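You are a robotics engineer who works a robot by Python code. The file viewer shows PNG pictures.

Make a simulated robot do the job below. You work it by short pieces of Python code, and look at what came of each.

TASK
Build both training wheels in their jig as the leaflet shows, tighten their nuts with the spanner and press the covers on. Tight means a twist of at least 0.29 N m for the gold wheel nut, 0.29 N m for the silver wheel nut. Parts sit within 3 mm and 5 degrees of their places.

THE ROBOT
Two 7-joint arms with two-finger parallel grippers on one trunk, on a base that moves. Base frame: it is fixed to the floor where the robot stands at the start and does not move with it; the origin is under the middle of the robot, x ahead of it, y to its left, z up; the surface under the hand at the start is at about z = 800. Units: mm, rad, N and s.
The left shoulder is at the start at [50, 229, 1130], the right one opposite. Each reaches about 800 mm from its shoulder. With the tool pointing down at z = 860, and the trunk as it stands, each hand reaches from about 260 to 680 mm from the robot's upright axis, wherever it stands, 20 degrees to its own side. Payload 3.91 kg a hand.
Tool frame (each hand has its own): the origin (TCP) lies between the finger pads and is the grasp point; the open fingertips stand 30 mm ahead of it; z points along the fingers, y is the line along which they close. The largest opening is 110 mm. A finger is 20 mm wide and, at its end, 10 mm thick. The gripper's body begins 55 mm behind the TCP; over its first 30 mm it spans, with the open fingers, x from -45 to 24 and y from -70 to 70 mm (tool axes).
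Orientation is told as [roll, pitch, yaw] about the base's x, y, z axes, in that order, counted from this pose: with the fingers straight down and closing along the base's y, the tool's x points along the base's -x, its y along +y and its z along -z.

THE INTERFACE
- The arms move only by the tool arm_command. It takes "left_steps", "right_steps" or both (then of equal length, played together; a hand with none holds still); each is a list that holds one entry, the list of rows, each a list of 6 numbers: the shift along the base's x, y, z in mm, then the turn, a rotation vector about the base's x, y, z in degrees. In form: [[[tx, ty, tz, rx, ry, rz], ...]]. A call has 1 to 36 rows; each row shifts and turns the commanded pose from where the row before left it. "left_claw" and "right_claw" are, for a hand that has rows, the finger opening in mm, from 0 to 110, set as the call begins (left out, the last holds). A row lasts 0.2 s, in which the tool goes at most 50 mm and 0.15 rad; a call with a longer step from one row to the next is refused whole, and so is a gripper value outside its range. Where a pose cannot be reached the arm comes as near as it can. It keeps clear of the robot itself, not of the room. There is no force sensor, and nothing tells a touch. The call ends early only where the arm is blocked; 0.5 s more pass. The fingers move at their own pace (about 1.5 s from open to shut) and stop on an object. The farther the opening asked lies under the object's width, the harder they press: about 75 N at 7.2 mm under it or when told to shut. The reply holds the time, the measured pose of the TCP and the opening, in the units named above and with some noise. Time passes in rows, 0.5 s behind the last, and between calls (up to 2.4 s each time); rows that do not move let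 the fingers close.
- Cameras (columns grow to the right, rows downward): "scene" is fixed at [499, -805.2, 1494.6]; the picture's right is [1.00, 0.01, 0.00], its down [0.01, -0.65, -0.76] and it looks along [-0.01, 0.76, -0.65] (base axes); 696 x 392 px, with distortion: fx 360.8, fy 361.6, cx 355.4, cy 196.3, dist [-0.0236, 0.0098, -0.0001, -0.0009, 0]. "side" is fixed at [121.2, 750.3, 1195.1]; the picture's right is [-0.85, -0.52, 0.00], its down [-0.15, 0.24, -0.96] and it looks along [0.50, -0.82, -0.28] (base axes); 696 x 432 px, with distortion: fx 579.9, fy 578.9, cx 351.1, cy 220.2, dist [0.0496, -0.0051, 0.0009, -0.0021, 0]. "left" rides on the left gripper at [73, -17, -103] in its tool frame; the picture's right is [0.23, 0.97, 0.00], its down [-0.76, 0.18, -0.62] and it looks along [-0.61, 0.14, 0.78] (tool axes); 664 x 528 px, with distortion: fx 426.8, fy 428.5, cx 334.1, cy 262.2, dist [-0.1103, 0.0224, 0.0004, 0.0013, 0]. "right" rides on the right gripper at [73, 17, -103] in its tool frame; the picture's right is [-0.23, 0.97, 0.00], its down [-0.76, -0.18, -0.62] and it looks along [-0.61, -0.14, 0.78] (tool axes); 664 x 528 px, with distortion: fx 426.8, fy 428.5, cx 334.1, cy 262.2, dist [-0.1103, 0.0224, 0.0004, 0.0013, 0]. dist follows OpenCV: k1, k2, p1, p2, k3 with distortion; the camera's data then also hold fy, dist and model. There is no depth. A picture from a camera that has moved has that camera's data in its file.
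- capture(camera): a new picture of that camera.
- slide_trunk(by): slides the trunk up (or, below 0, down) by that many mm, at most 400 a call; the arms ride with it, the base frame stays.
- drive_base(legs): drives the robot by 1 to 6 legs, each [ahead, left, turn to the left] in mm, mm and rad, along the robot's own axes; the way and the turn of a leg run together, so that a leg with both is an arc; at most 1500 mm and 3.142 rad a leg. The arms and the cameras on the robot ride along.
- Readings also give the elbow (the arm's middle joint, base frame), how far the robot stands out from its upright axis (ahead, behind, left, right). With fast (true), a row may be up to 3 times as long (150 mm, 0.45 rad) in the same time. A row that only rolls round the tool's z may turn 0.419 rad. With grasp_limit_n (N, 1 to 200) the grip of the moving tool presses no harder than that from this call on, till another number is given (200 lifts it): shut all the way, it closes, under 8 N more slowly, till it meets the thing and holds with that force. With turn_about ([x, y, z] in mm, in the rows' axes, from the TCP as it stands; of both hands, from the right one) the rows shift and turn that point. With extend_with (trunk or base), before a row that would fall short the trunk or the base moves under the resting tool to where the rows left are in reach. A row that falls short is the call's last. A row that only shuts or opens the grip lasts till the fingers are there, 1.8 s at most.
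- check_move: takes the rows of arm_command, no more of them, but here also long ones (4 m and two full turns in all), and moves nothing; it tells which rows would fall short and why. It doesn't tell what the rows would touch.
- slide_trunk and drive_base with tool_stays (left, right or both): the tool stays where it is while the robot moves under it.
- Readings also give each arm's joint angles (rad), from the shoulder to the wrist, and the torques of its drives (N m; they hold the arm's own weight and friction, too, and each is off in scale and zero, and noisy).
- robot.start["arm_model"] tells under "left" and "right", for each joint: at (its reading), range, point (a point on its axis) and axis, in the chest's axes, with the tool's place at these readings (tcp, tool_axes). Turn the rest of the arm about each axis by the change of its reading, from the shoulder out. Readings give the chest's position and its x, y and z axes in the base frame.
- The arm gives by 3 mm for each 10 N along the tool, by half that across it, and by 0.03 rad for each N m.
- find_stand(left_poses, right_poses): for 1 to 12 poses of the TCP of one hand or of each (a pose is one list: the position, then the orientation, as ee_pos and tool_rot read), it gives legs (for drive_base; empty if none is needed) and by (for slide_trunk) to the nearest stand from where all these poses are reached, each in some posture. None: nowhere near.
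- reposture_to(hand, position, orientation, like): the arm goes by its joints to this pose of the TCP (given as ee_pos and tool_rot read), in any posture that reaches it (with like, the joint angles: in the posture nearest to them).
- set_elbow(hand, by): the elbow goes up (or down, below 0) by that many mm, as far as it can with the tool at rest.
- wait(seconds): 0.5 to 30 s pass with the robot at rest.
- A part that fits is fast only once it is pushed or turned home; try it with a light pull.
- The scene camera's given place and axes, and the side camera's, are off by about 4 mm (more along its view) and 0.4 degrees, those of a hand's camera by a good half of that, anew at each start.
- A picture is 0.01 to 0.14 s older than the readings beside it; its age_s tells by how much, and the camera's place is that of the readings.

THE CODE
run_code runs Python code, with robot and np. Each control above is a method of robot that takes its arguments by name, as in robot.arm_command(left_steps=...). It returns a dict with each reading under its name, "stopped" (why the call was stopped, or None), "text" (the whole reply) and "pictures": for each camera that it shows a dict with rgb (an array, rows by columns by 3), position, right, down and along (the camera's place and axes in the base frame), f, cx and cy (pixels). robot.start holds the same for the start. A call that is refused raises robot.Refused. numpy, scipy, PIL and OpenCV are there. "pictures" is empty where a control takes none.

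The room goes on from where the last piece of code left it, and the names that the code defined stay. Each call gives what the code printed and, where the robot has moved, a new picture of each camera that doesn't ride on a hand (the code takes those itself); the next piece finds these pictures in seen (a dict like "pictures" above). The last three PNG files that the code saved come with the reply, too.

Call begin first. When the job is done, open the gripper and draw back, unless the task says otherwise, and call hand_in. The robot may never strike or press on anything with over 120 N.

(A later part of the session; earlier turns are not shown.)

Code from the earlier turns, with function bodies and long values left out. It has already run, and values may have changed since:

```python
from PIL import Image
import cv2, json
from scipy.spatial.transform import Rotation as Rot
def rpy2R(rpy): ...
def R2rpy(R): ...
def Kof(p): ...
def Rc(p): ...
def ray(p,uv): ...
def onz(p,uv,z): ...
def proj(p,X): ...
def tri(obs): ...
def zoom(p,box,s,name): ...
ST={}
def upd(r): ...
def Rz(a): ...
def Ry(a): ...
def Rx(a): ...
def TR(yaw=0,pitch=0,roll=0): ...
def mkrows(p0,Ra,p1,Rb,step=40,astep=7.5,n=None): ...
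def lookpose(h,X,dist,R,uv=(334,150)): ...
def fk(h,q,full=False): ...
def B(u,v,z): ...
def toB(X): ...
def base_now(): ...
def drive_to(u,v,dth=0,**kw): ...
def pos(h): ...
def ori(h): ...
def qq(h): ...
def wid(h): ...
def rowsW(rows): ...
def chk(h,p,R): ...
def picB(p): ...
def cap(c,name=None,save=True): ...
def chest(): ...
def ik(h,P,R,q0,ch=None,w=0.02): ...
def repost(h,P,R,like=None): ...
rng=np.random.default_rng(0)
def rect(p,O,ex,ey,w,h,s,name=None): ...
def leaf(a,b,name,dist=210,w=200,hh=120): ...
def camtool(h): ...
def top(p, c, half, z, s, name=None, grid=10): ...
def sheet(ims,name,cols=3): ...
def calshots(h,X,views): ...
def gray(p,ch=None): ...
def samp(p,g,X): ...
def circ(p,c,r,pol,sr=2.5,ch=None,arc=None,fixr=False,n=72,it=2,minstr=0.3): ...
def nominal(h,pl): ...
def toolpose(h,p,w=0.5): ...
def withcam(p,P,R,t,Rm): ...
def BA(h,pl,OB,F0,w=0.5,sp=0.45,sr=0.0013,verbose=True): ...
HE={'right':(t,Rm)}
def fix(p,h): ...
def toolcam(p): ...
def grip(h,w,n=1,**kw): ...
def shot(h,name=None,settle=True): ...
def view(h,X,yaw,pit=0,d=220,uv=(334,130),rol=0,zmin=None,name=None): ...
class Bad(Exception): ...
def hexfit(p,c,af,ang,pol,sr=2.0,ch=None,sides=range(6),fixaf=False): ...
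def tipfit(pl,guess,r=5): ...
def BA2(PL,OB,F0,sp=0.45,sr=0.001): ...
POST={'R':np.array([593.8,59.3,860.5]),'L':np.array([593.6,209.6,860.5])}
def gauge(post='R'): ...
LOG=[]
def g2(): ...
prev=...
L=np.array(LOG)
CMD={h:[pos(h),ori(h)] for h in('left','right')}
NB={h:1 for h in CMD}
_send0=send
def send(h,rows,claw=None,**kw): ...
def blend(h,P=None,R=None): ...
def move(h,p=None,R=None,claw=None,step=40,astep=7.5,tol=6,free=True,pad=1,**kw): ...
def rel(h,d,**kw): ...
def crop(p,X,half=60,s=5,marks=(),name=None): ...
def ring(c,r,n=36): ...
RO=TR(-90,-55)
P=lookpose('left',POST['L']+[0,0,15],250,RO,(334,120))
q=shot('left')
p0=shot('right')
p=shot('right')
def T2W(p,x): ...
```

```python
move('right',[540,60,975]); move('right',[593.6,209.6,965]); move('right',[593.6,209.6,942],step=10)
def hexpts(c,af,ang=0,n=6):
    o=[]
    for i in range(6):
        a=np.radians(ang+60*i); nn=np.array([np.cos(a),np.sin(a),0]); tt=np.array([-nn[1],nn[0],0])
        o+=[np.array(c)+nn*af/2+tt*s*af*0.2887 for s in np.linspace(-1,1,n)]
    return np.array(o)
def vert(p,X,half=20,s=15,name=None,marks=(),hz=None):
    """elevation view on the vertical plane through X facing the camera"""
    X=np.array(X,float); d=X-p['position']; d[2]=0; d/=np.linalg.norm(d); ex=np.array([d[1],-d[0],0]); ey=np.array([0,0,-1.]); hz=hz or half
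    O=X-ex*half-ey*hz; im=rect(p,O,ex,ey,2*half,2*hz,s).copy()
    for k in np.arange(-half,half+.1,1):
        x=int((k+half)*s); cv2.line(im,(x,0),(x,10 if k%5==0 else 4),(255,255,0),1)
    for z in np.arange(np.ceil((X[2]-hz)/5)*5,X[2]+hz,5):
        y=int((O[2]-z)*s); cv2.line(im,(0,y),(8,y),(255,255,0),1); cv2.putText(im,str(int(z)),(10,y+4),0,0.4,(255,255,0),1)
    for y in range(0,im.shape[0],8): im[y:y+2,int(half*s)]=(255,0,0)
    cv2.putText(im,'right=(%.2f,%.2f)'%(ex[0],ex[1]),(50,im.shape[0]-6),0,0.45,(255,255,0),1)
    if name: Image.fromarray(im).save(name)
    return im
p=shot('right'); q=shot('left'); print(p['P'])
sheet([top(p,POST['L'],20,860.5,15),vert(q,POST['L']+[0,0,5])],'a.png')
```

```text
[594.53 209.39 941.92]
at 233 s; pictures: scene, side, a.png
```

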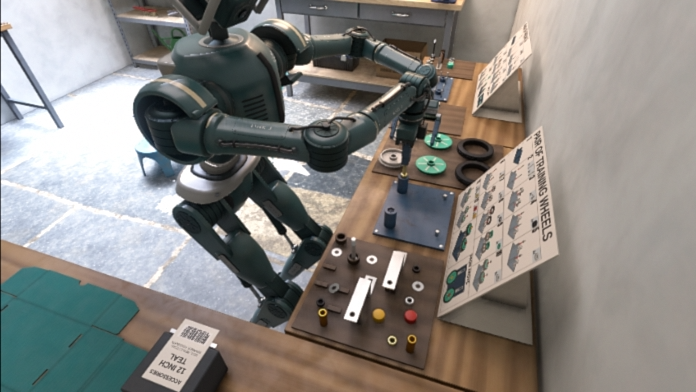

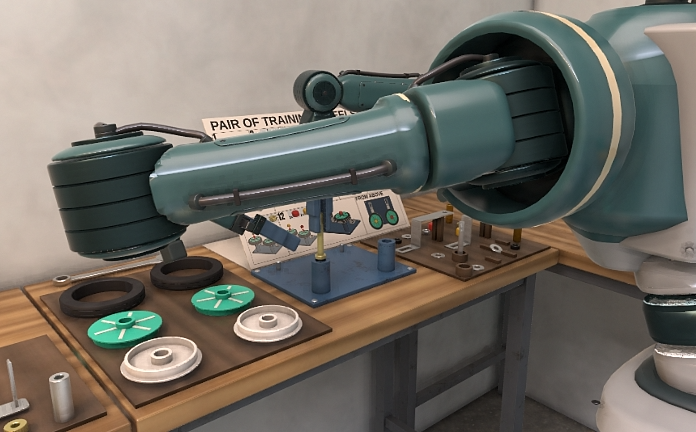

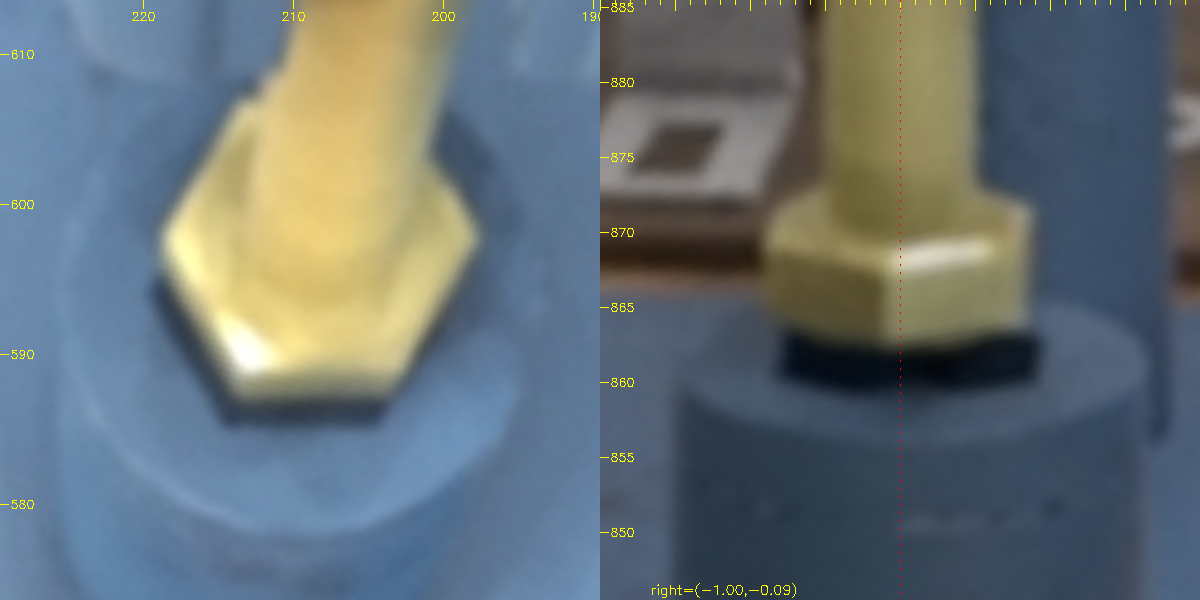

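```python
def look2(X,zp=None,half=20,s=15,name='a.png',hz=None):
    p=shot('right',settle=False); q=shot('left',settle=False)
    sheet([top(p,X,half,X[2] if zp is None else zp,s),vert(q,np.array(X)+[0,0,3],half,s)],name)
    print('P',p['P'],'cmd',CMD['right'][0],'w',p['w'])
    return p,q
rel('right',[-1,0.4,-2.5],pad=2)
p,q=look2(POST['L'])
```

```text
P [593.96 208.33 938.98] cmd [592.79 209.78 939.51] w 9.4
at 234 s; pictures: scene, side, a.png
```

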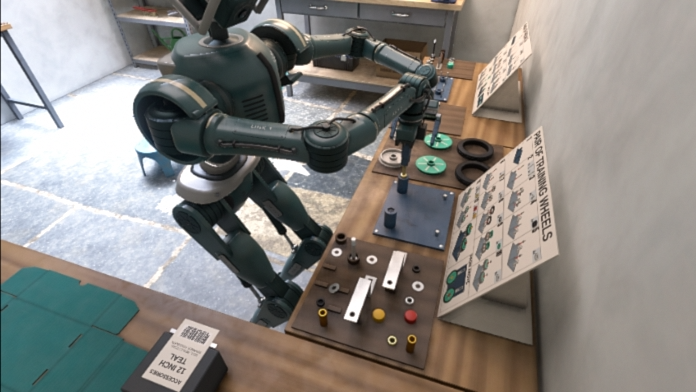

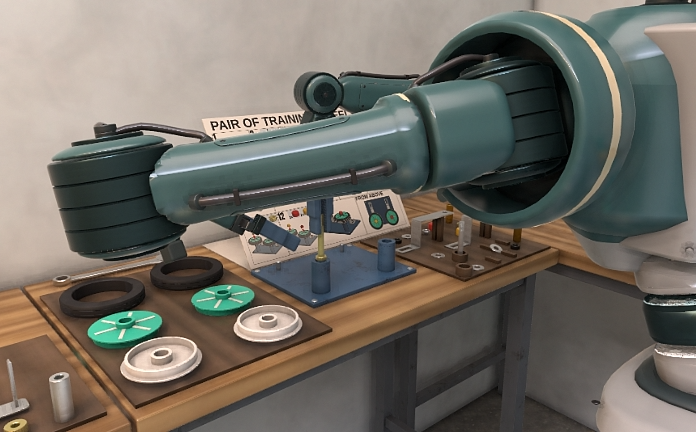

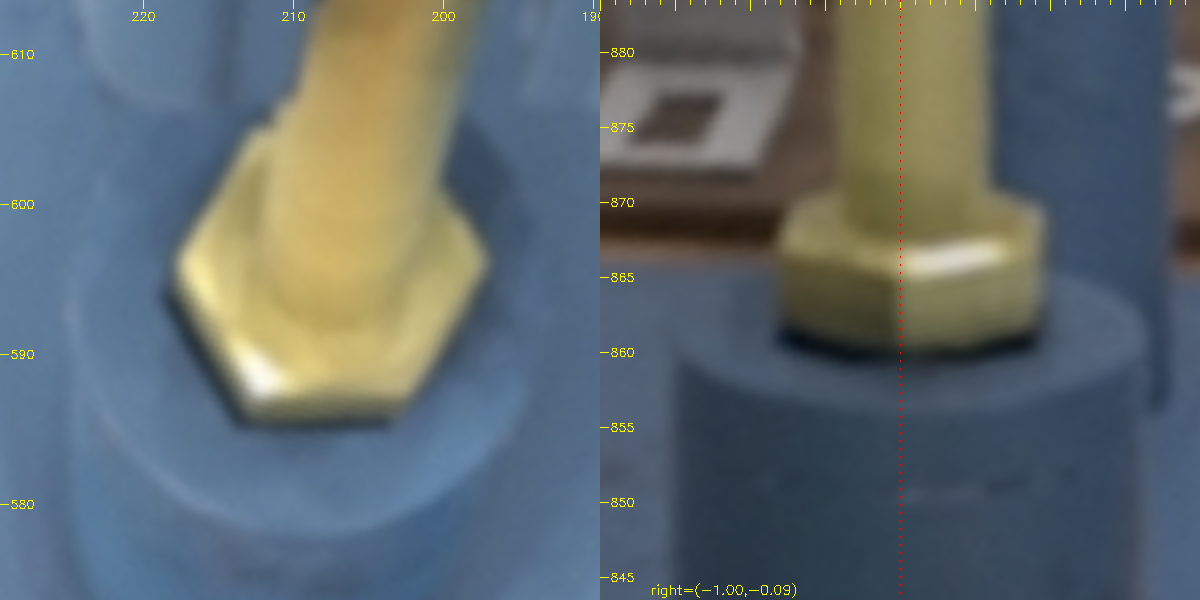

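```python
move('right',CMD['right'][0]+[0,0.6,0],Rz(-1.5)@CMD['right'][1],pad=1,free=False)
rel('right',[0,0,-3],step=1,free=False)
p,q=look2(POST['L'])
```

```text
P [593.85 209.37 935.84] cmd [592.79 210.38 936.51] w 9.4
at 236 s; pictures: scene, side, a.png
```

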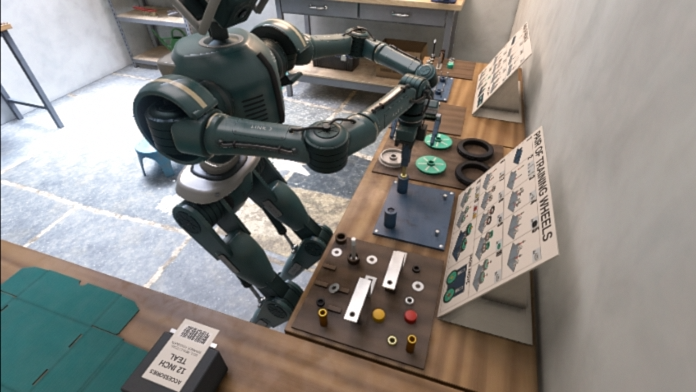

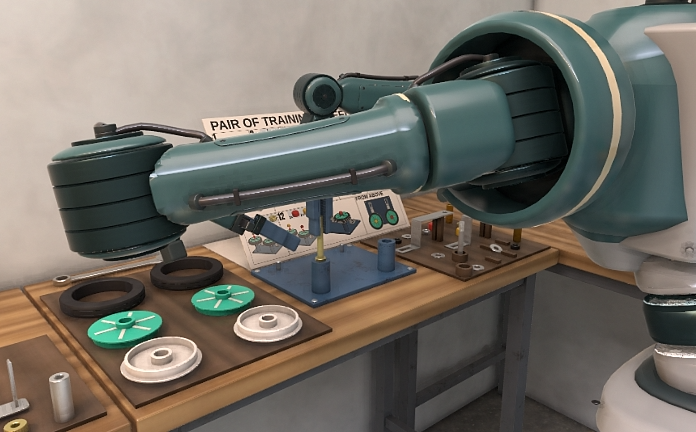

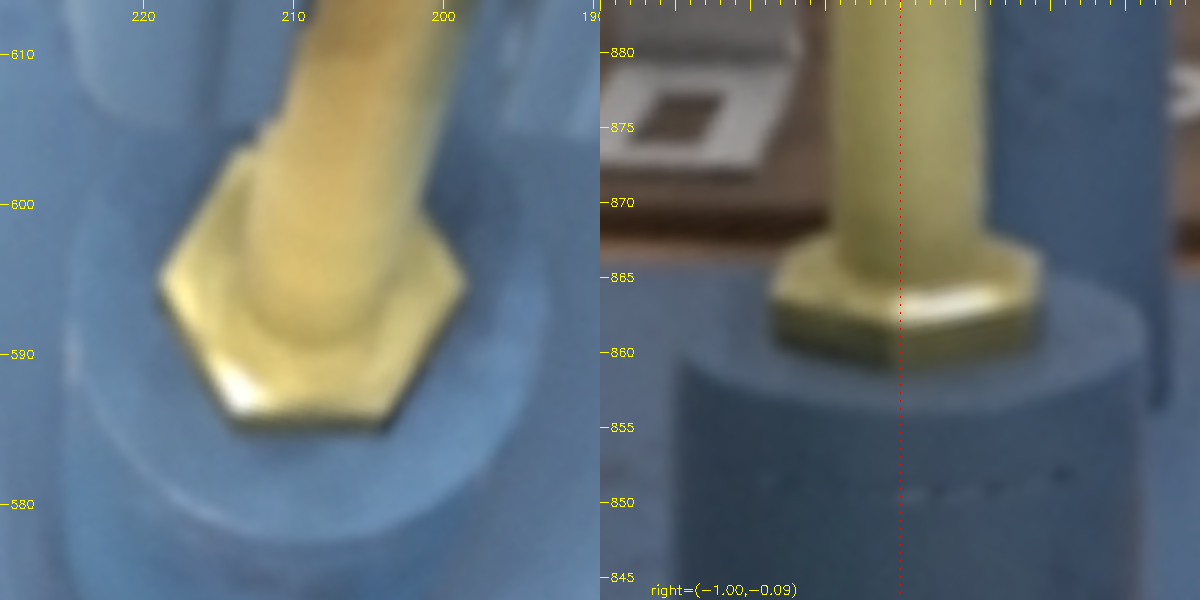

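```python
rel('right',[0,0,-4],step=1,free=False); p=shot('right'); print(p['P'],CMD['right'][0],ST['right_joint torques'])
rel('right',[0,0,-3],step=1,free=False)
p,q=look2(POST['L']); print(ST['right_joint torques'])
```

```text
[593.   210.93 934.26] [592.79 210.38 932.51] [15.13, 0.21, 4.89, 0.26, 0.3, 0.11, -0.1]
move err right [-0.27  0.18  4.69] [ 0.02 -0.2   0.22]
P [592.98 210.74 934.17] cmd [592.79 210.38 929.51] w 9.4
[12.79, -0.02, 3.58, -0.09, 0.27, 0.07, -0.12]
at 238 s; pictures: scene, side, a.png
```

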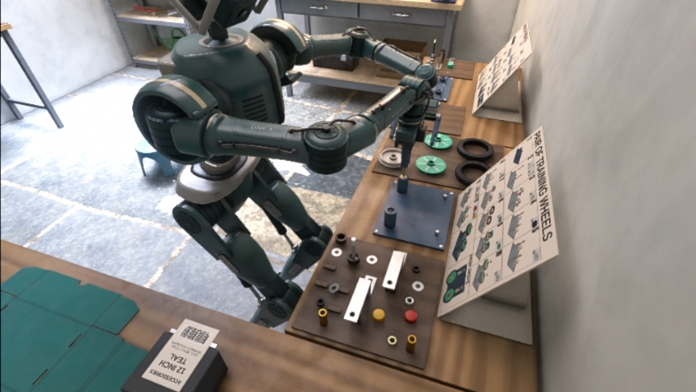

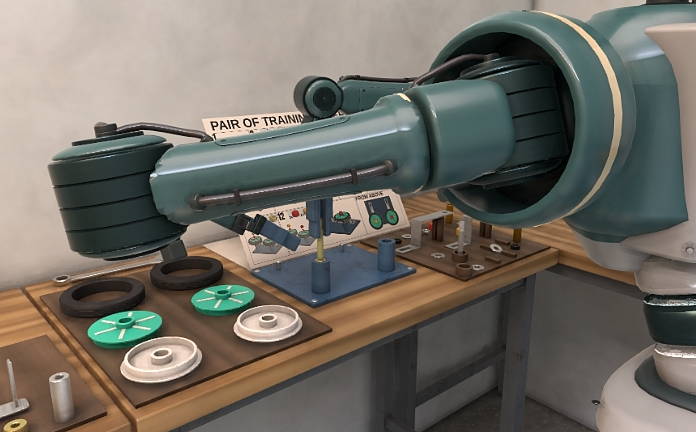

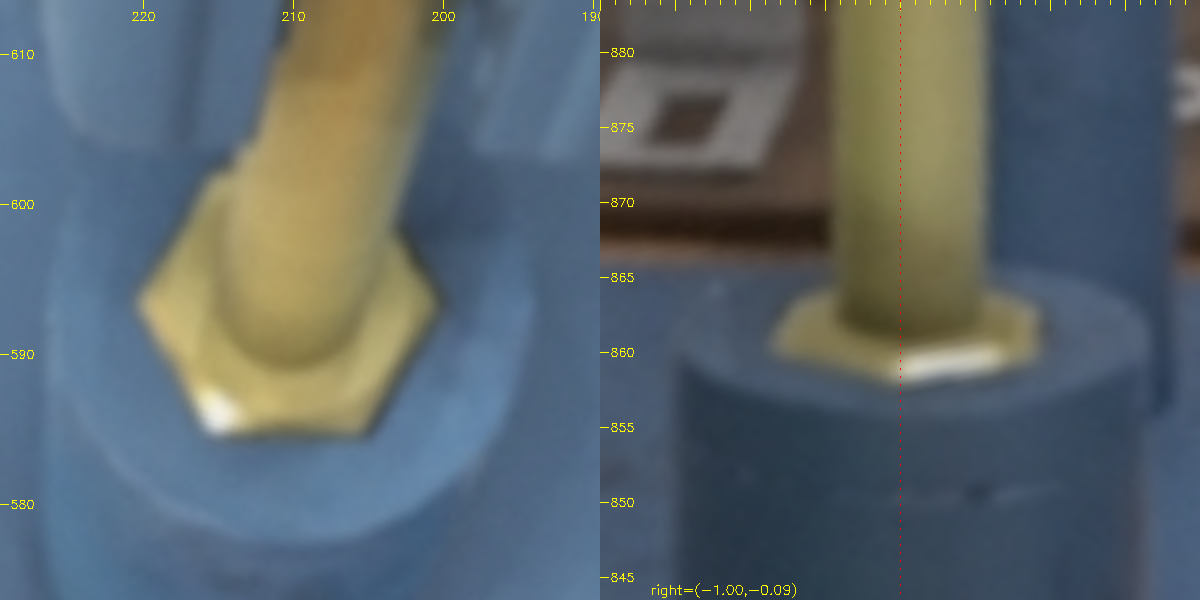

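```python
rel('right',[0,0,3.5],step=2,free=False)
grip('right',30)
rel('right',[0,0,45],step=15)
pG=shot('right'); qG=shot('left')
move('right',[560,60,990],TR(0)); move('right',[541.3,-84.2,935],TR(0))
RO2=TR(-50,-55)
PO2=lookpose('left',POST['R']+[0,0,15],265,RO2,(334,120)); print(PO2)
move('left',[560,330,1020],RO); move('left',PO2+[0,0,70],RO2); move('left',PO2,RO2); print(qq('left'),toB(ST['left_elbow']))
p=shot('right')
sheet([crop(p,[541.3,-84.2,882],60,5,[ring([541.3,-84.2,882],5)]),vert(qG,POST['L']+[0,0,40],25,6,hz=50)],'a.png')
```

```text
[508.46 155.99 944.82]
[ 1.19  0.95 -1.51  2.42  0.56 -0.82  0.87] [ 359.04  571.25 1059.9 ]
at 249 s; pictures: scene, side, a.png
```

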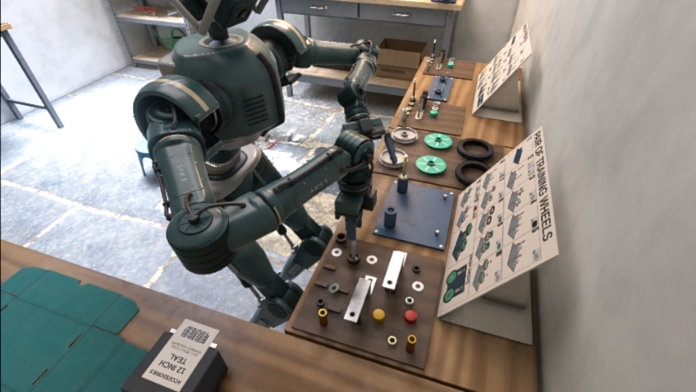

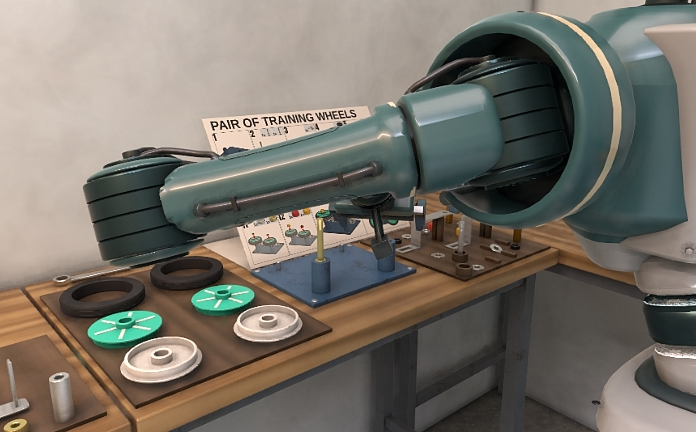

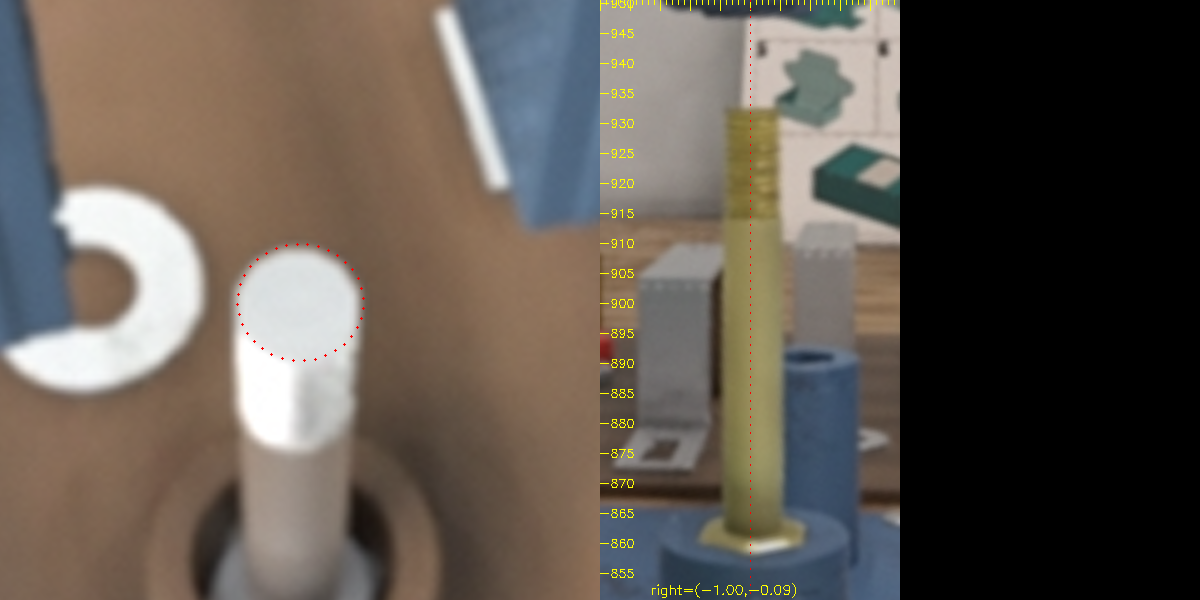

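```python
move('right',[541.3,-84.2,884],step=15)
grip('right',0,grasp_limit_n=20); print(wid('right'),shot('right')['P'])
move('right',[541.3,-84.2,965],step=15)
move('right',[593.8,-20,965]); move('right',[593.8,59.3,960],step=25); move('right',[593.3,59.5,942],TR(-1),step=10)
p,q=look2(POST['R'])
```

```text
8.8 [543.1  -84.12 884.43]
P [593.79  57.18 941.94] cmd [593.31  59.32 941.89] w 8.8
at 257 s; pictures: scene, side, a.png
```

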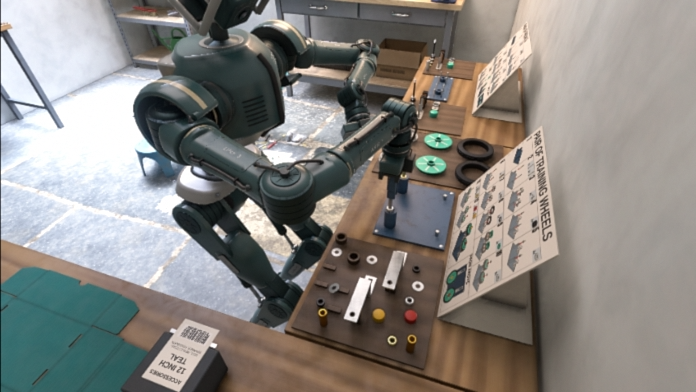

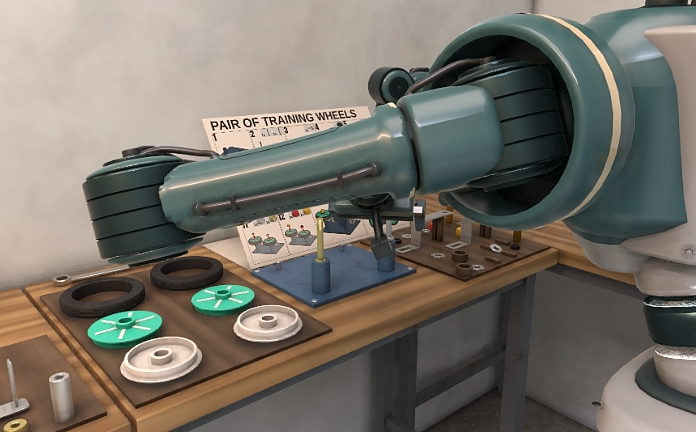

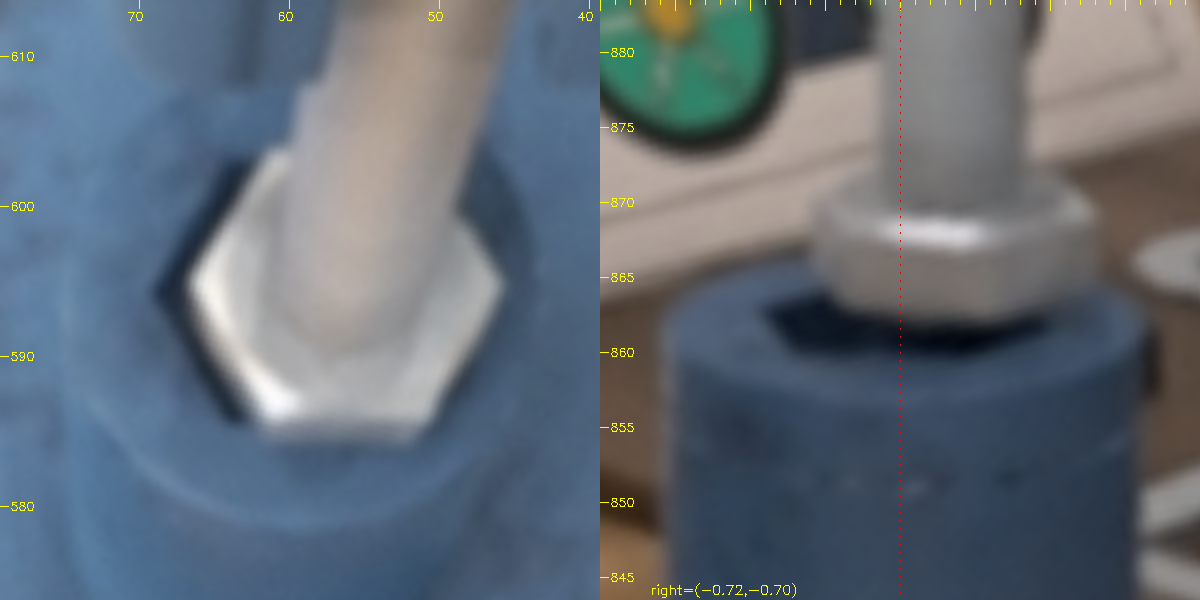

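```python
move('right',CMD['right'][0]+[3.0,1.8,0],TR(0),free=False); rel('right',[0,0,-1.5],free=False,pad=2)
p,q=look2(POST['R'])
```

```text
P [596.1   59.94 940.52] cmd [596.31  61.12 940.39] w 8.8
at 258 s; pictures: scene, side, a.png
```

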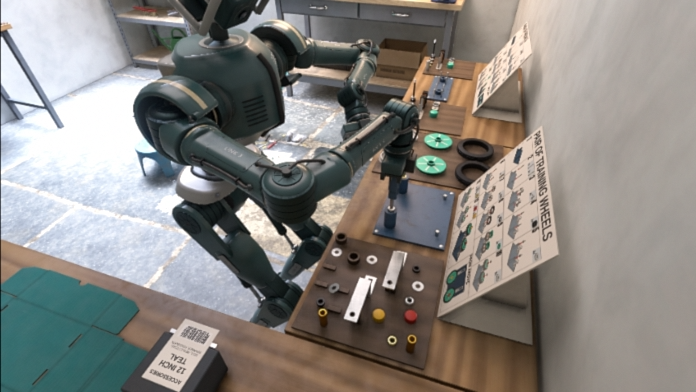

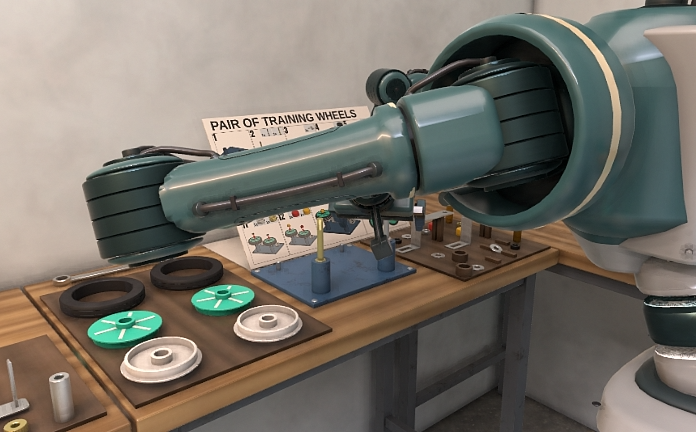

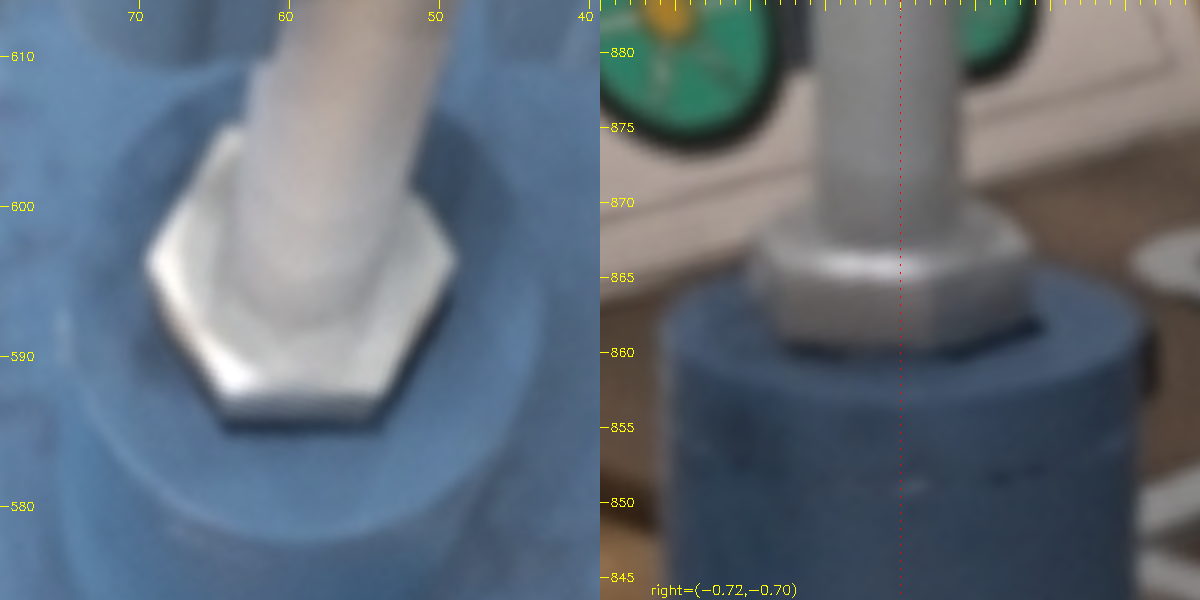

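```python
rel('right',[-0.6,-0.6,0],free=False); rel('right',[0,0,-3.5],step=1,free=False)
p,q=look2(POST['R'])
```

```text
P [595.93  59.67 936.48] cmd [595.71  60.52 936.89] w 8.8
at 260 s; pictures: scene, side, a.png
```

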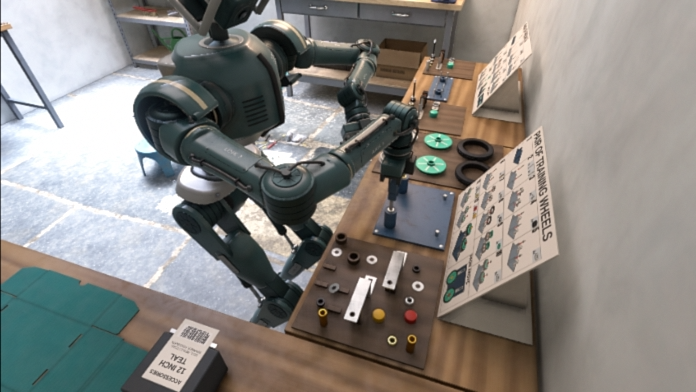

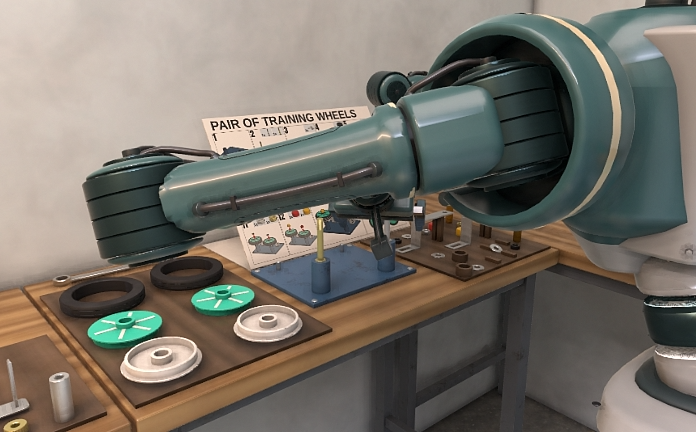

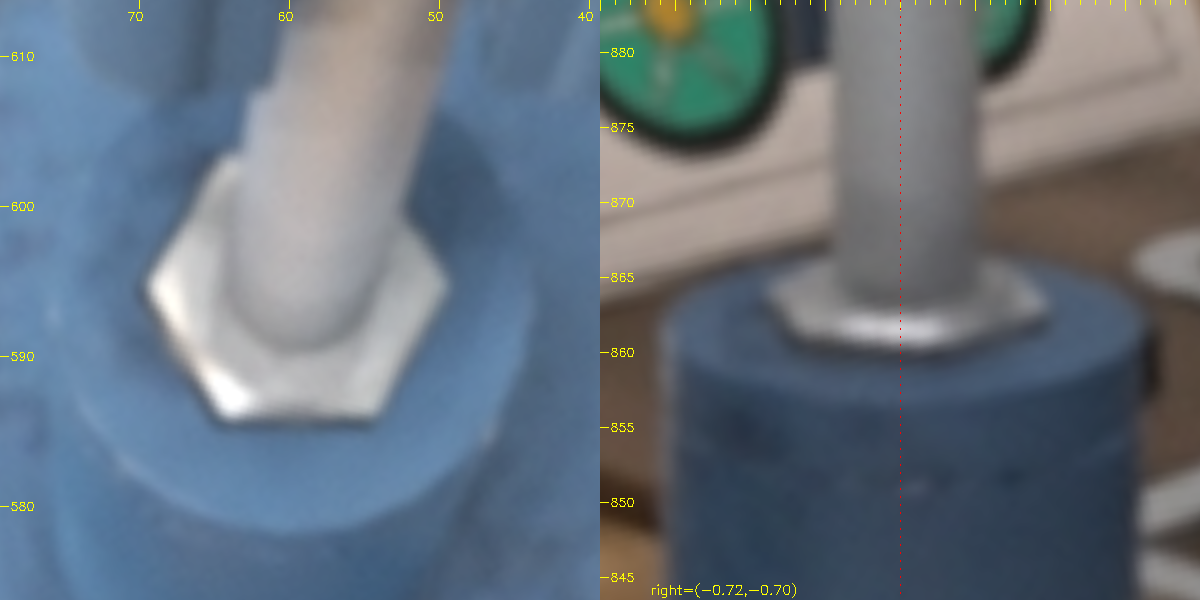

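```python
rel('right',[-0.4,0,-6],step=1,free=False); p,q=look2(POST['R'],name='b.png')
rel('right',[-0.8,0,3.5],step=2,free=False)
grip('right',34)
rel('right',[0,0,45],step=15)
qS=shot('left')
grip('right',70)
PJ=[view('right',[700,60,815],0,0,260,zmin=985),view('right',[700,60,815],0,12,260,zmin=985)]
move('right',[620,-80,990],TR(40))
BK=[view('right',[600,-205,850],90,10,270,zmin=950),view('right',[600,-205,850],0,5,270,zmin=950),view('right',[650,-115,850],0,5,270,zmin=950),view('right',[650,-115,850],90,10,270,zmin=950)]
sheet([top(p,c,85,865,3.8) for p,c in zip(BK,[(598,-195)]*2+[(650,-100)]*2)],'a.png',2)
sheet([vert(qS,POST['R']+[0,0,40],25,6,hz=50),top(PJ[0],[720,60],30,808,10)],'c.png')
```

```text
move err right [ 0.15 -0.53  3.71] [-0.11 -0.06 -0.07]
P [595.21  60.19 934.51] cmd [595.31  60.52 930.89] w 8.8
at 282 s; pictures: scene, side, b.png, a.png, c.png
```

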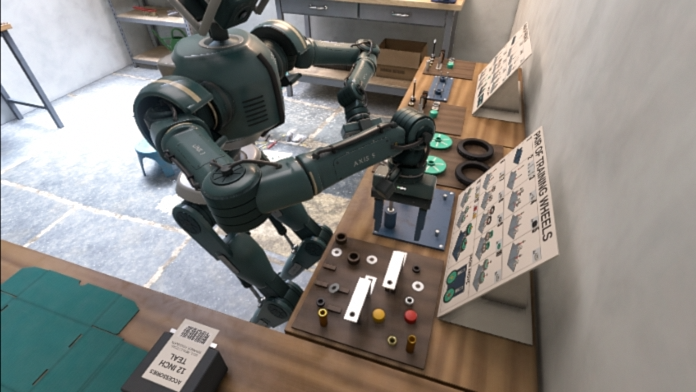

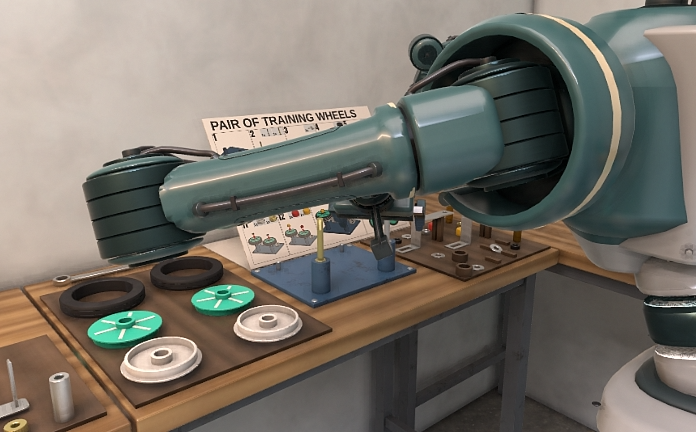

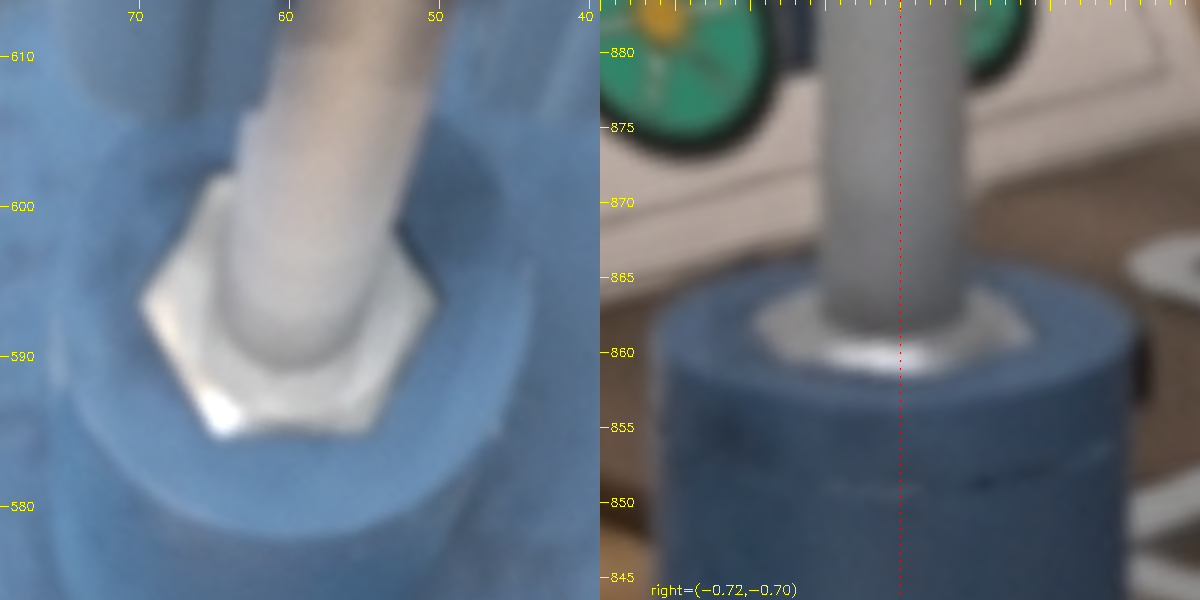

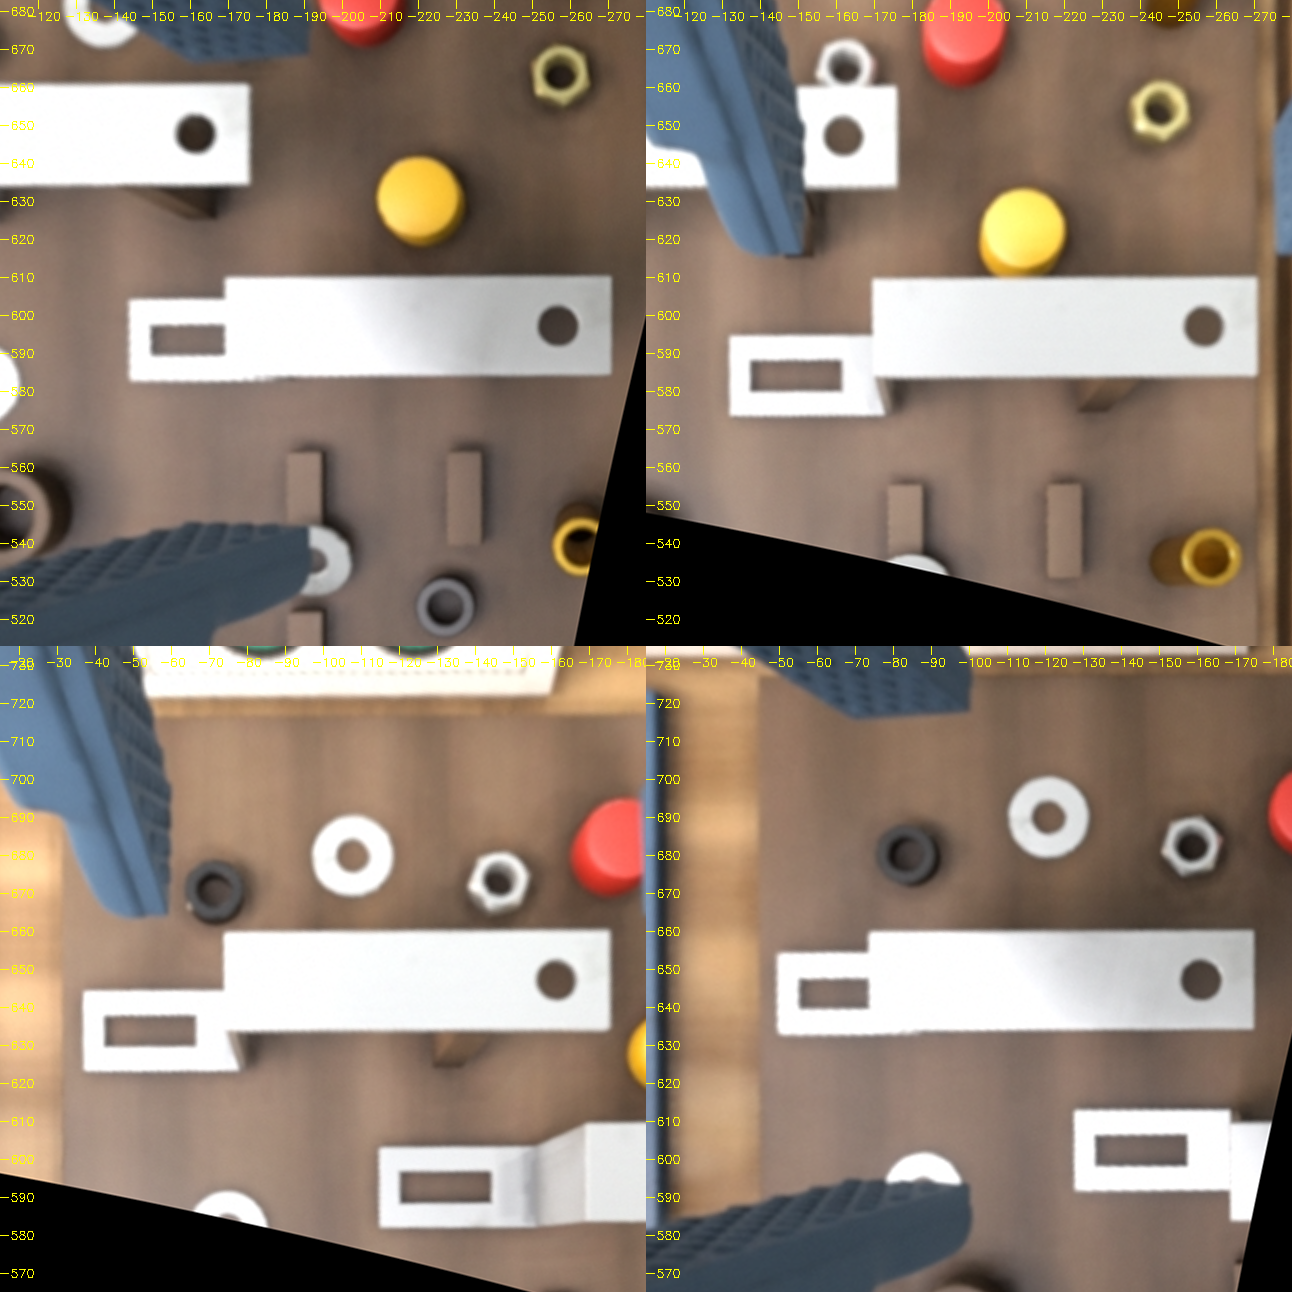

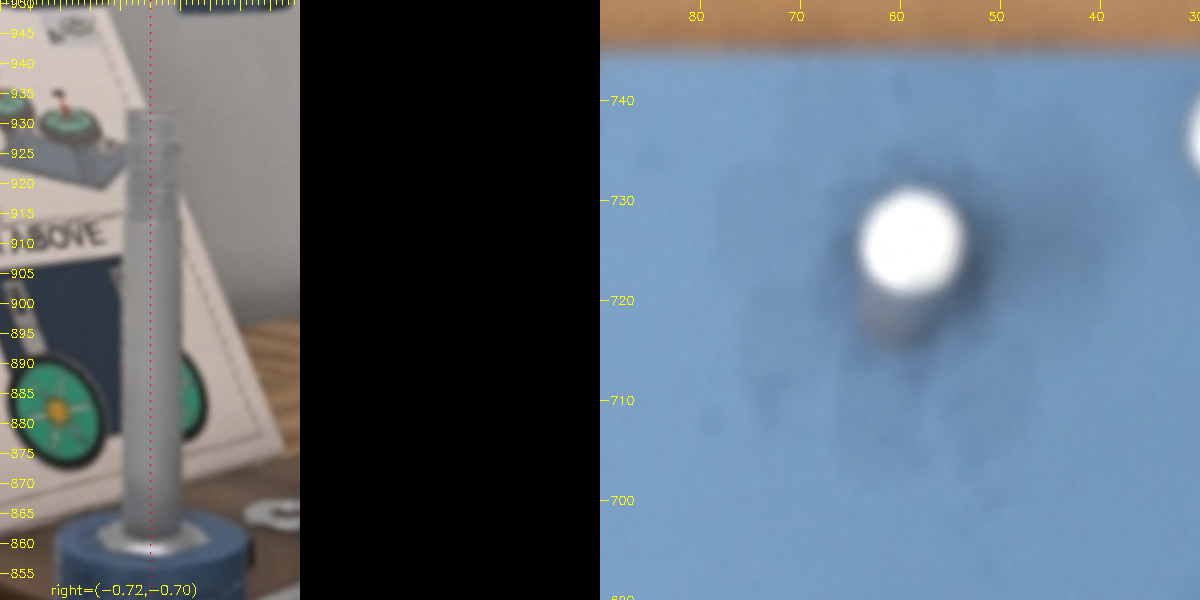

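```python
top(BK[2],[647,-55],35,808.5,12,'b.png')
for p,c in zip(BK,[(597,-257)]*2+[(647.5,-161.3)]*2): 
    a=circ(p,[*c,865],5.3,1,2); print(a['c'],a['r'],a['inl'])
move('right',[647.5,-129,925],TR(90),claw=44)
move('right',[647.5,-129,886],step=12)
p0=shot('right')
grip('right',0,grasp_limit_n=45); p1=shot('right'); print(wid('right'),p1['P'])
a=circ(p1,[647.5,-161.3,865],5.3,1,2); HOLE=p1['Rt'].T@(a['c']-p1['P']); print(a['c'],a['r'],a['inl'],HOLE)
rel('right',[0,0,20],step=5)
p2=shot('right')
sheet([x['rgb'][:330][::-1,::-1] for x in(p0,p1,p2)],'a.png',2)
```

```text
[ 597.32 -256.75  865.  ] 5.235718987107832 1.0
[ 597.18 -256.72  865.  ] 5.163580014906232 1.0
[ 647.18 -161.26  865.  ] 5.130958111012409 1.0
[ 647.18 -160.94  865.  ] 5.262277100375495 1.0
25.3 [ 648.2  -130.54  886.38]
[ 647.86 -161.7   865.  ] 5.17347719349863 0.8055555555555556 [31.16  0.29 21.38]
at 289 s; pictures: scene, side, b.png, a.png
```

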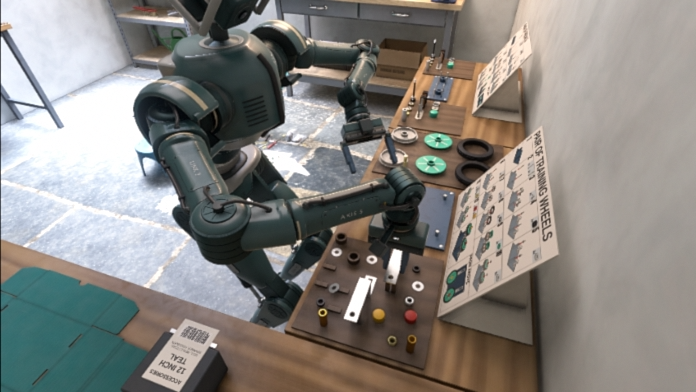

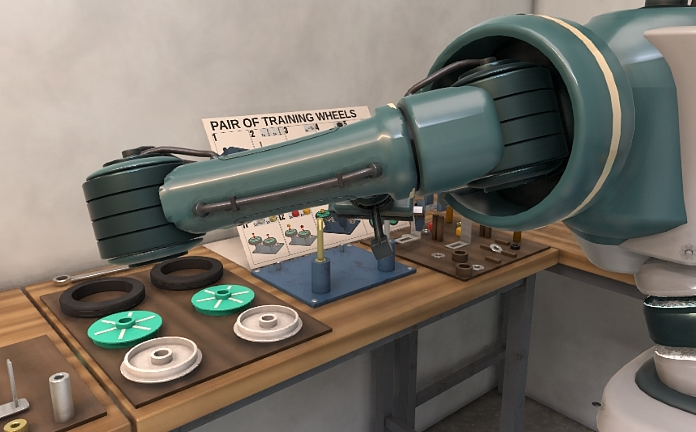

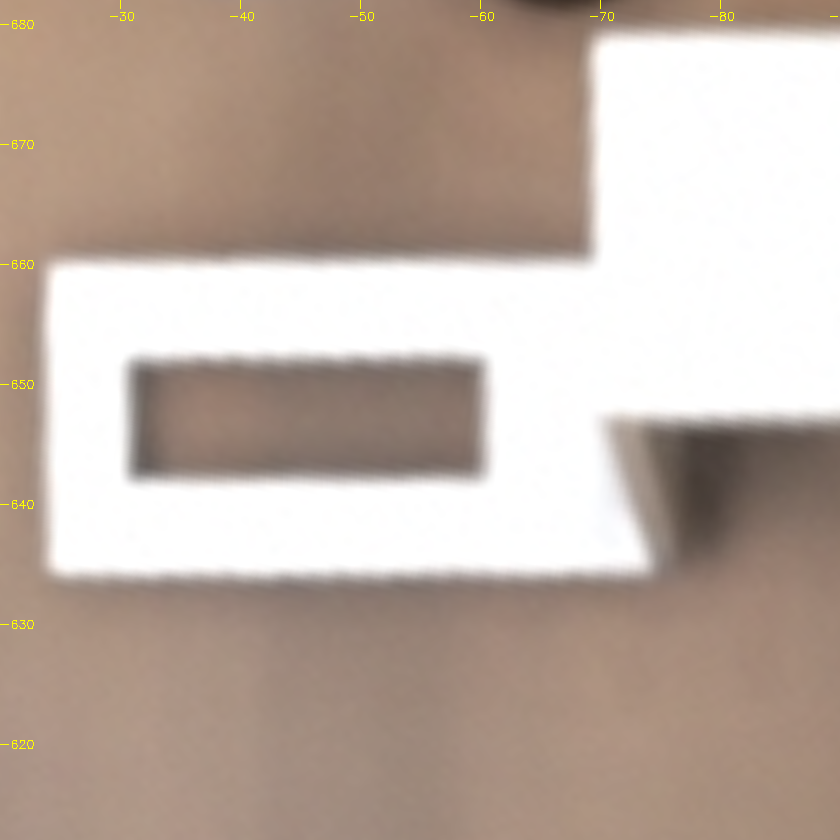

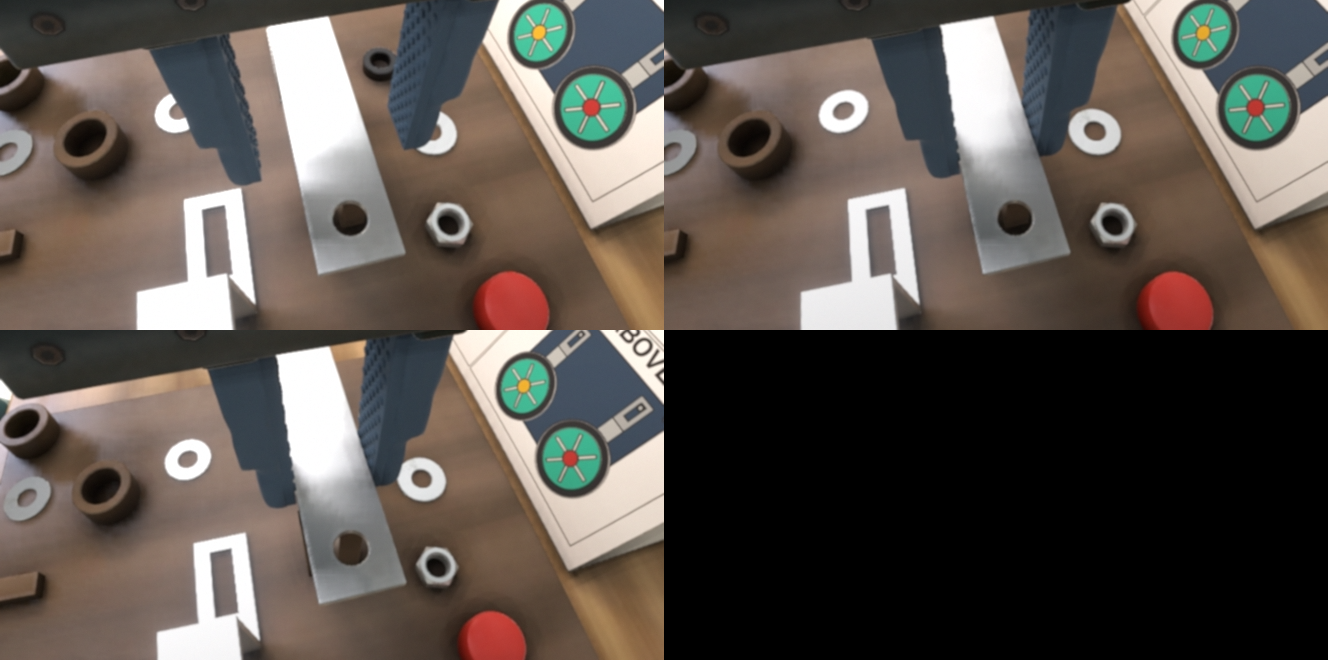

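```python
ob=[]
for p,g in zip(PJ,[(722,59),(721,59)]):
    a=circ(p,[*g,820],4.5,-1,3); print(a['c'],a['r'],a['inl']); ob.append((p,proj(p,a['c'])))
print(tri(ob))
move('right',[640,-129,975],step=25)
move('right',[625,-60,975],TR(0))
move('right',[625,59.3,975],step=25)
move('right',[625,59.3,962],step=10)
TIP={k:POST[k]+[0,0,71.5] for k in'RL'}
def held(p,x,r,pol,**kw):
    # circle of a held part, fitted in the tool frame (x: tool coords)
    tc=toolcam(p); a=circ(tc,x,r,pol,**kw); return a
p=shot('right'); q=shot('left')
a=held(p,HOLE,5.2,1,sr=1.5); print(a['c'],a['r'],a['inl'],p['P'],T2W(p,a['c']))
sheet([top(p,TIP['R'],20,932,15),vert(q,TIP['R']+[0,0,3],20,15),q['rgb'][:330][::-1,::-1]],'a.png',2)
```

```text
[720.71  59.67 820.  ] 4.779144521693984 1.0
[719.95  59.53 820.  ] 4.653324954597364 1.0
(array([719.16,  59.85, 823.67]), [array([-0.1,  0. ]), array([ 0.1, -0. ])])
[31.23  0.33 21.38] 5.355087325312856 0.8888888888888888 [624.1   59.16 961.52] [592.96  59.48 940.01]
at 296 s; pictures: scene, side, a.png
```

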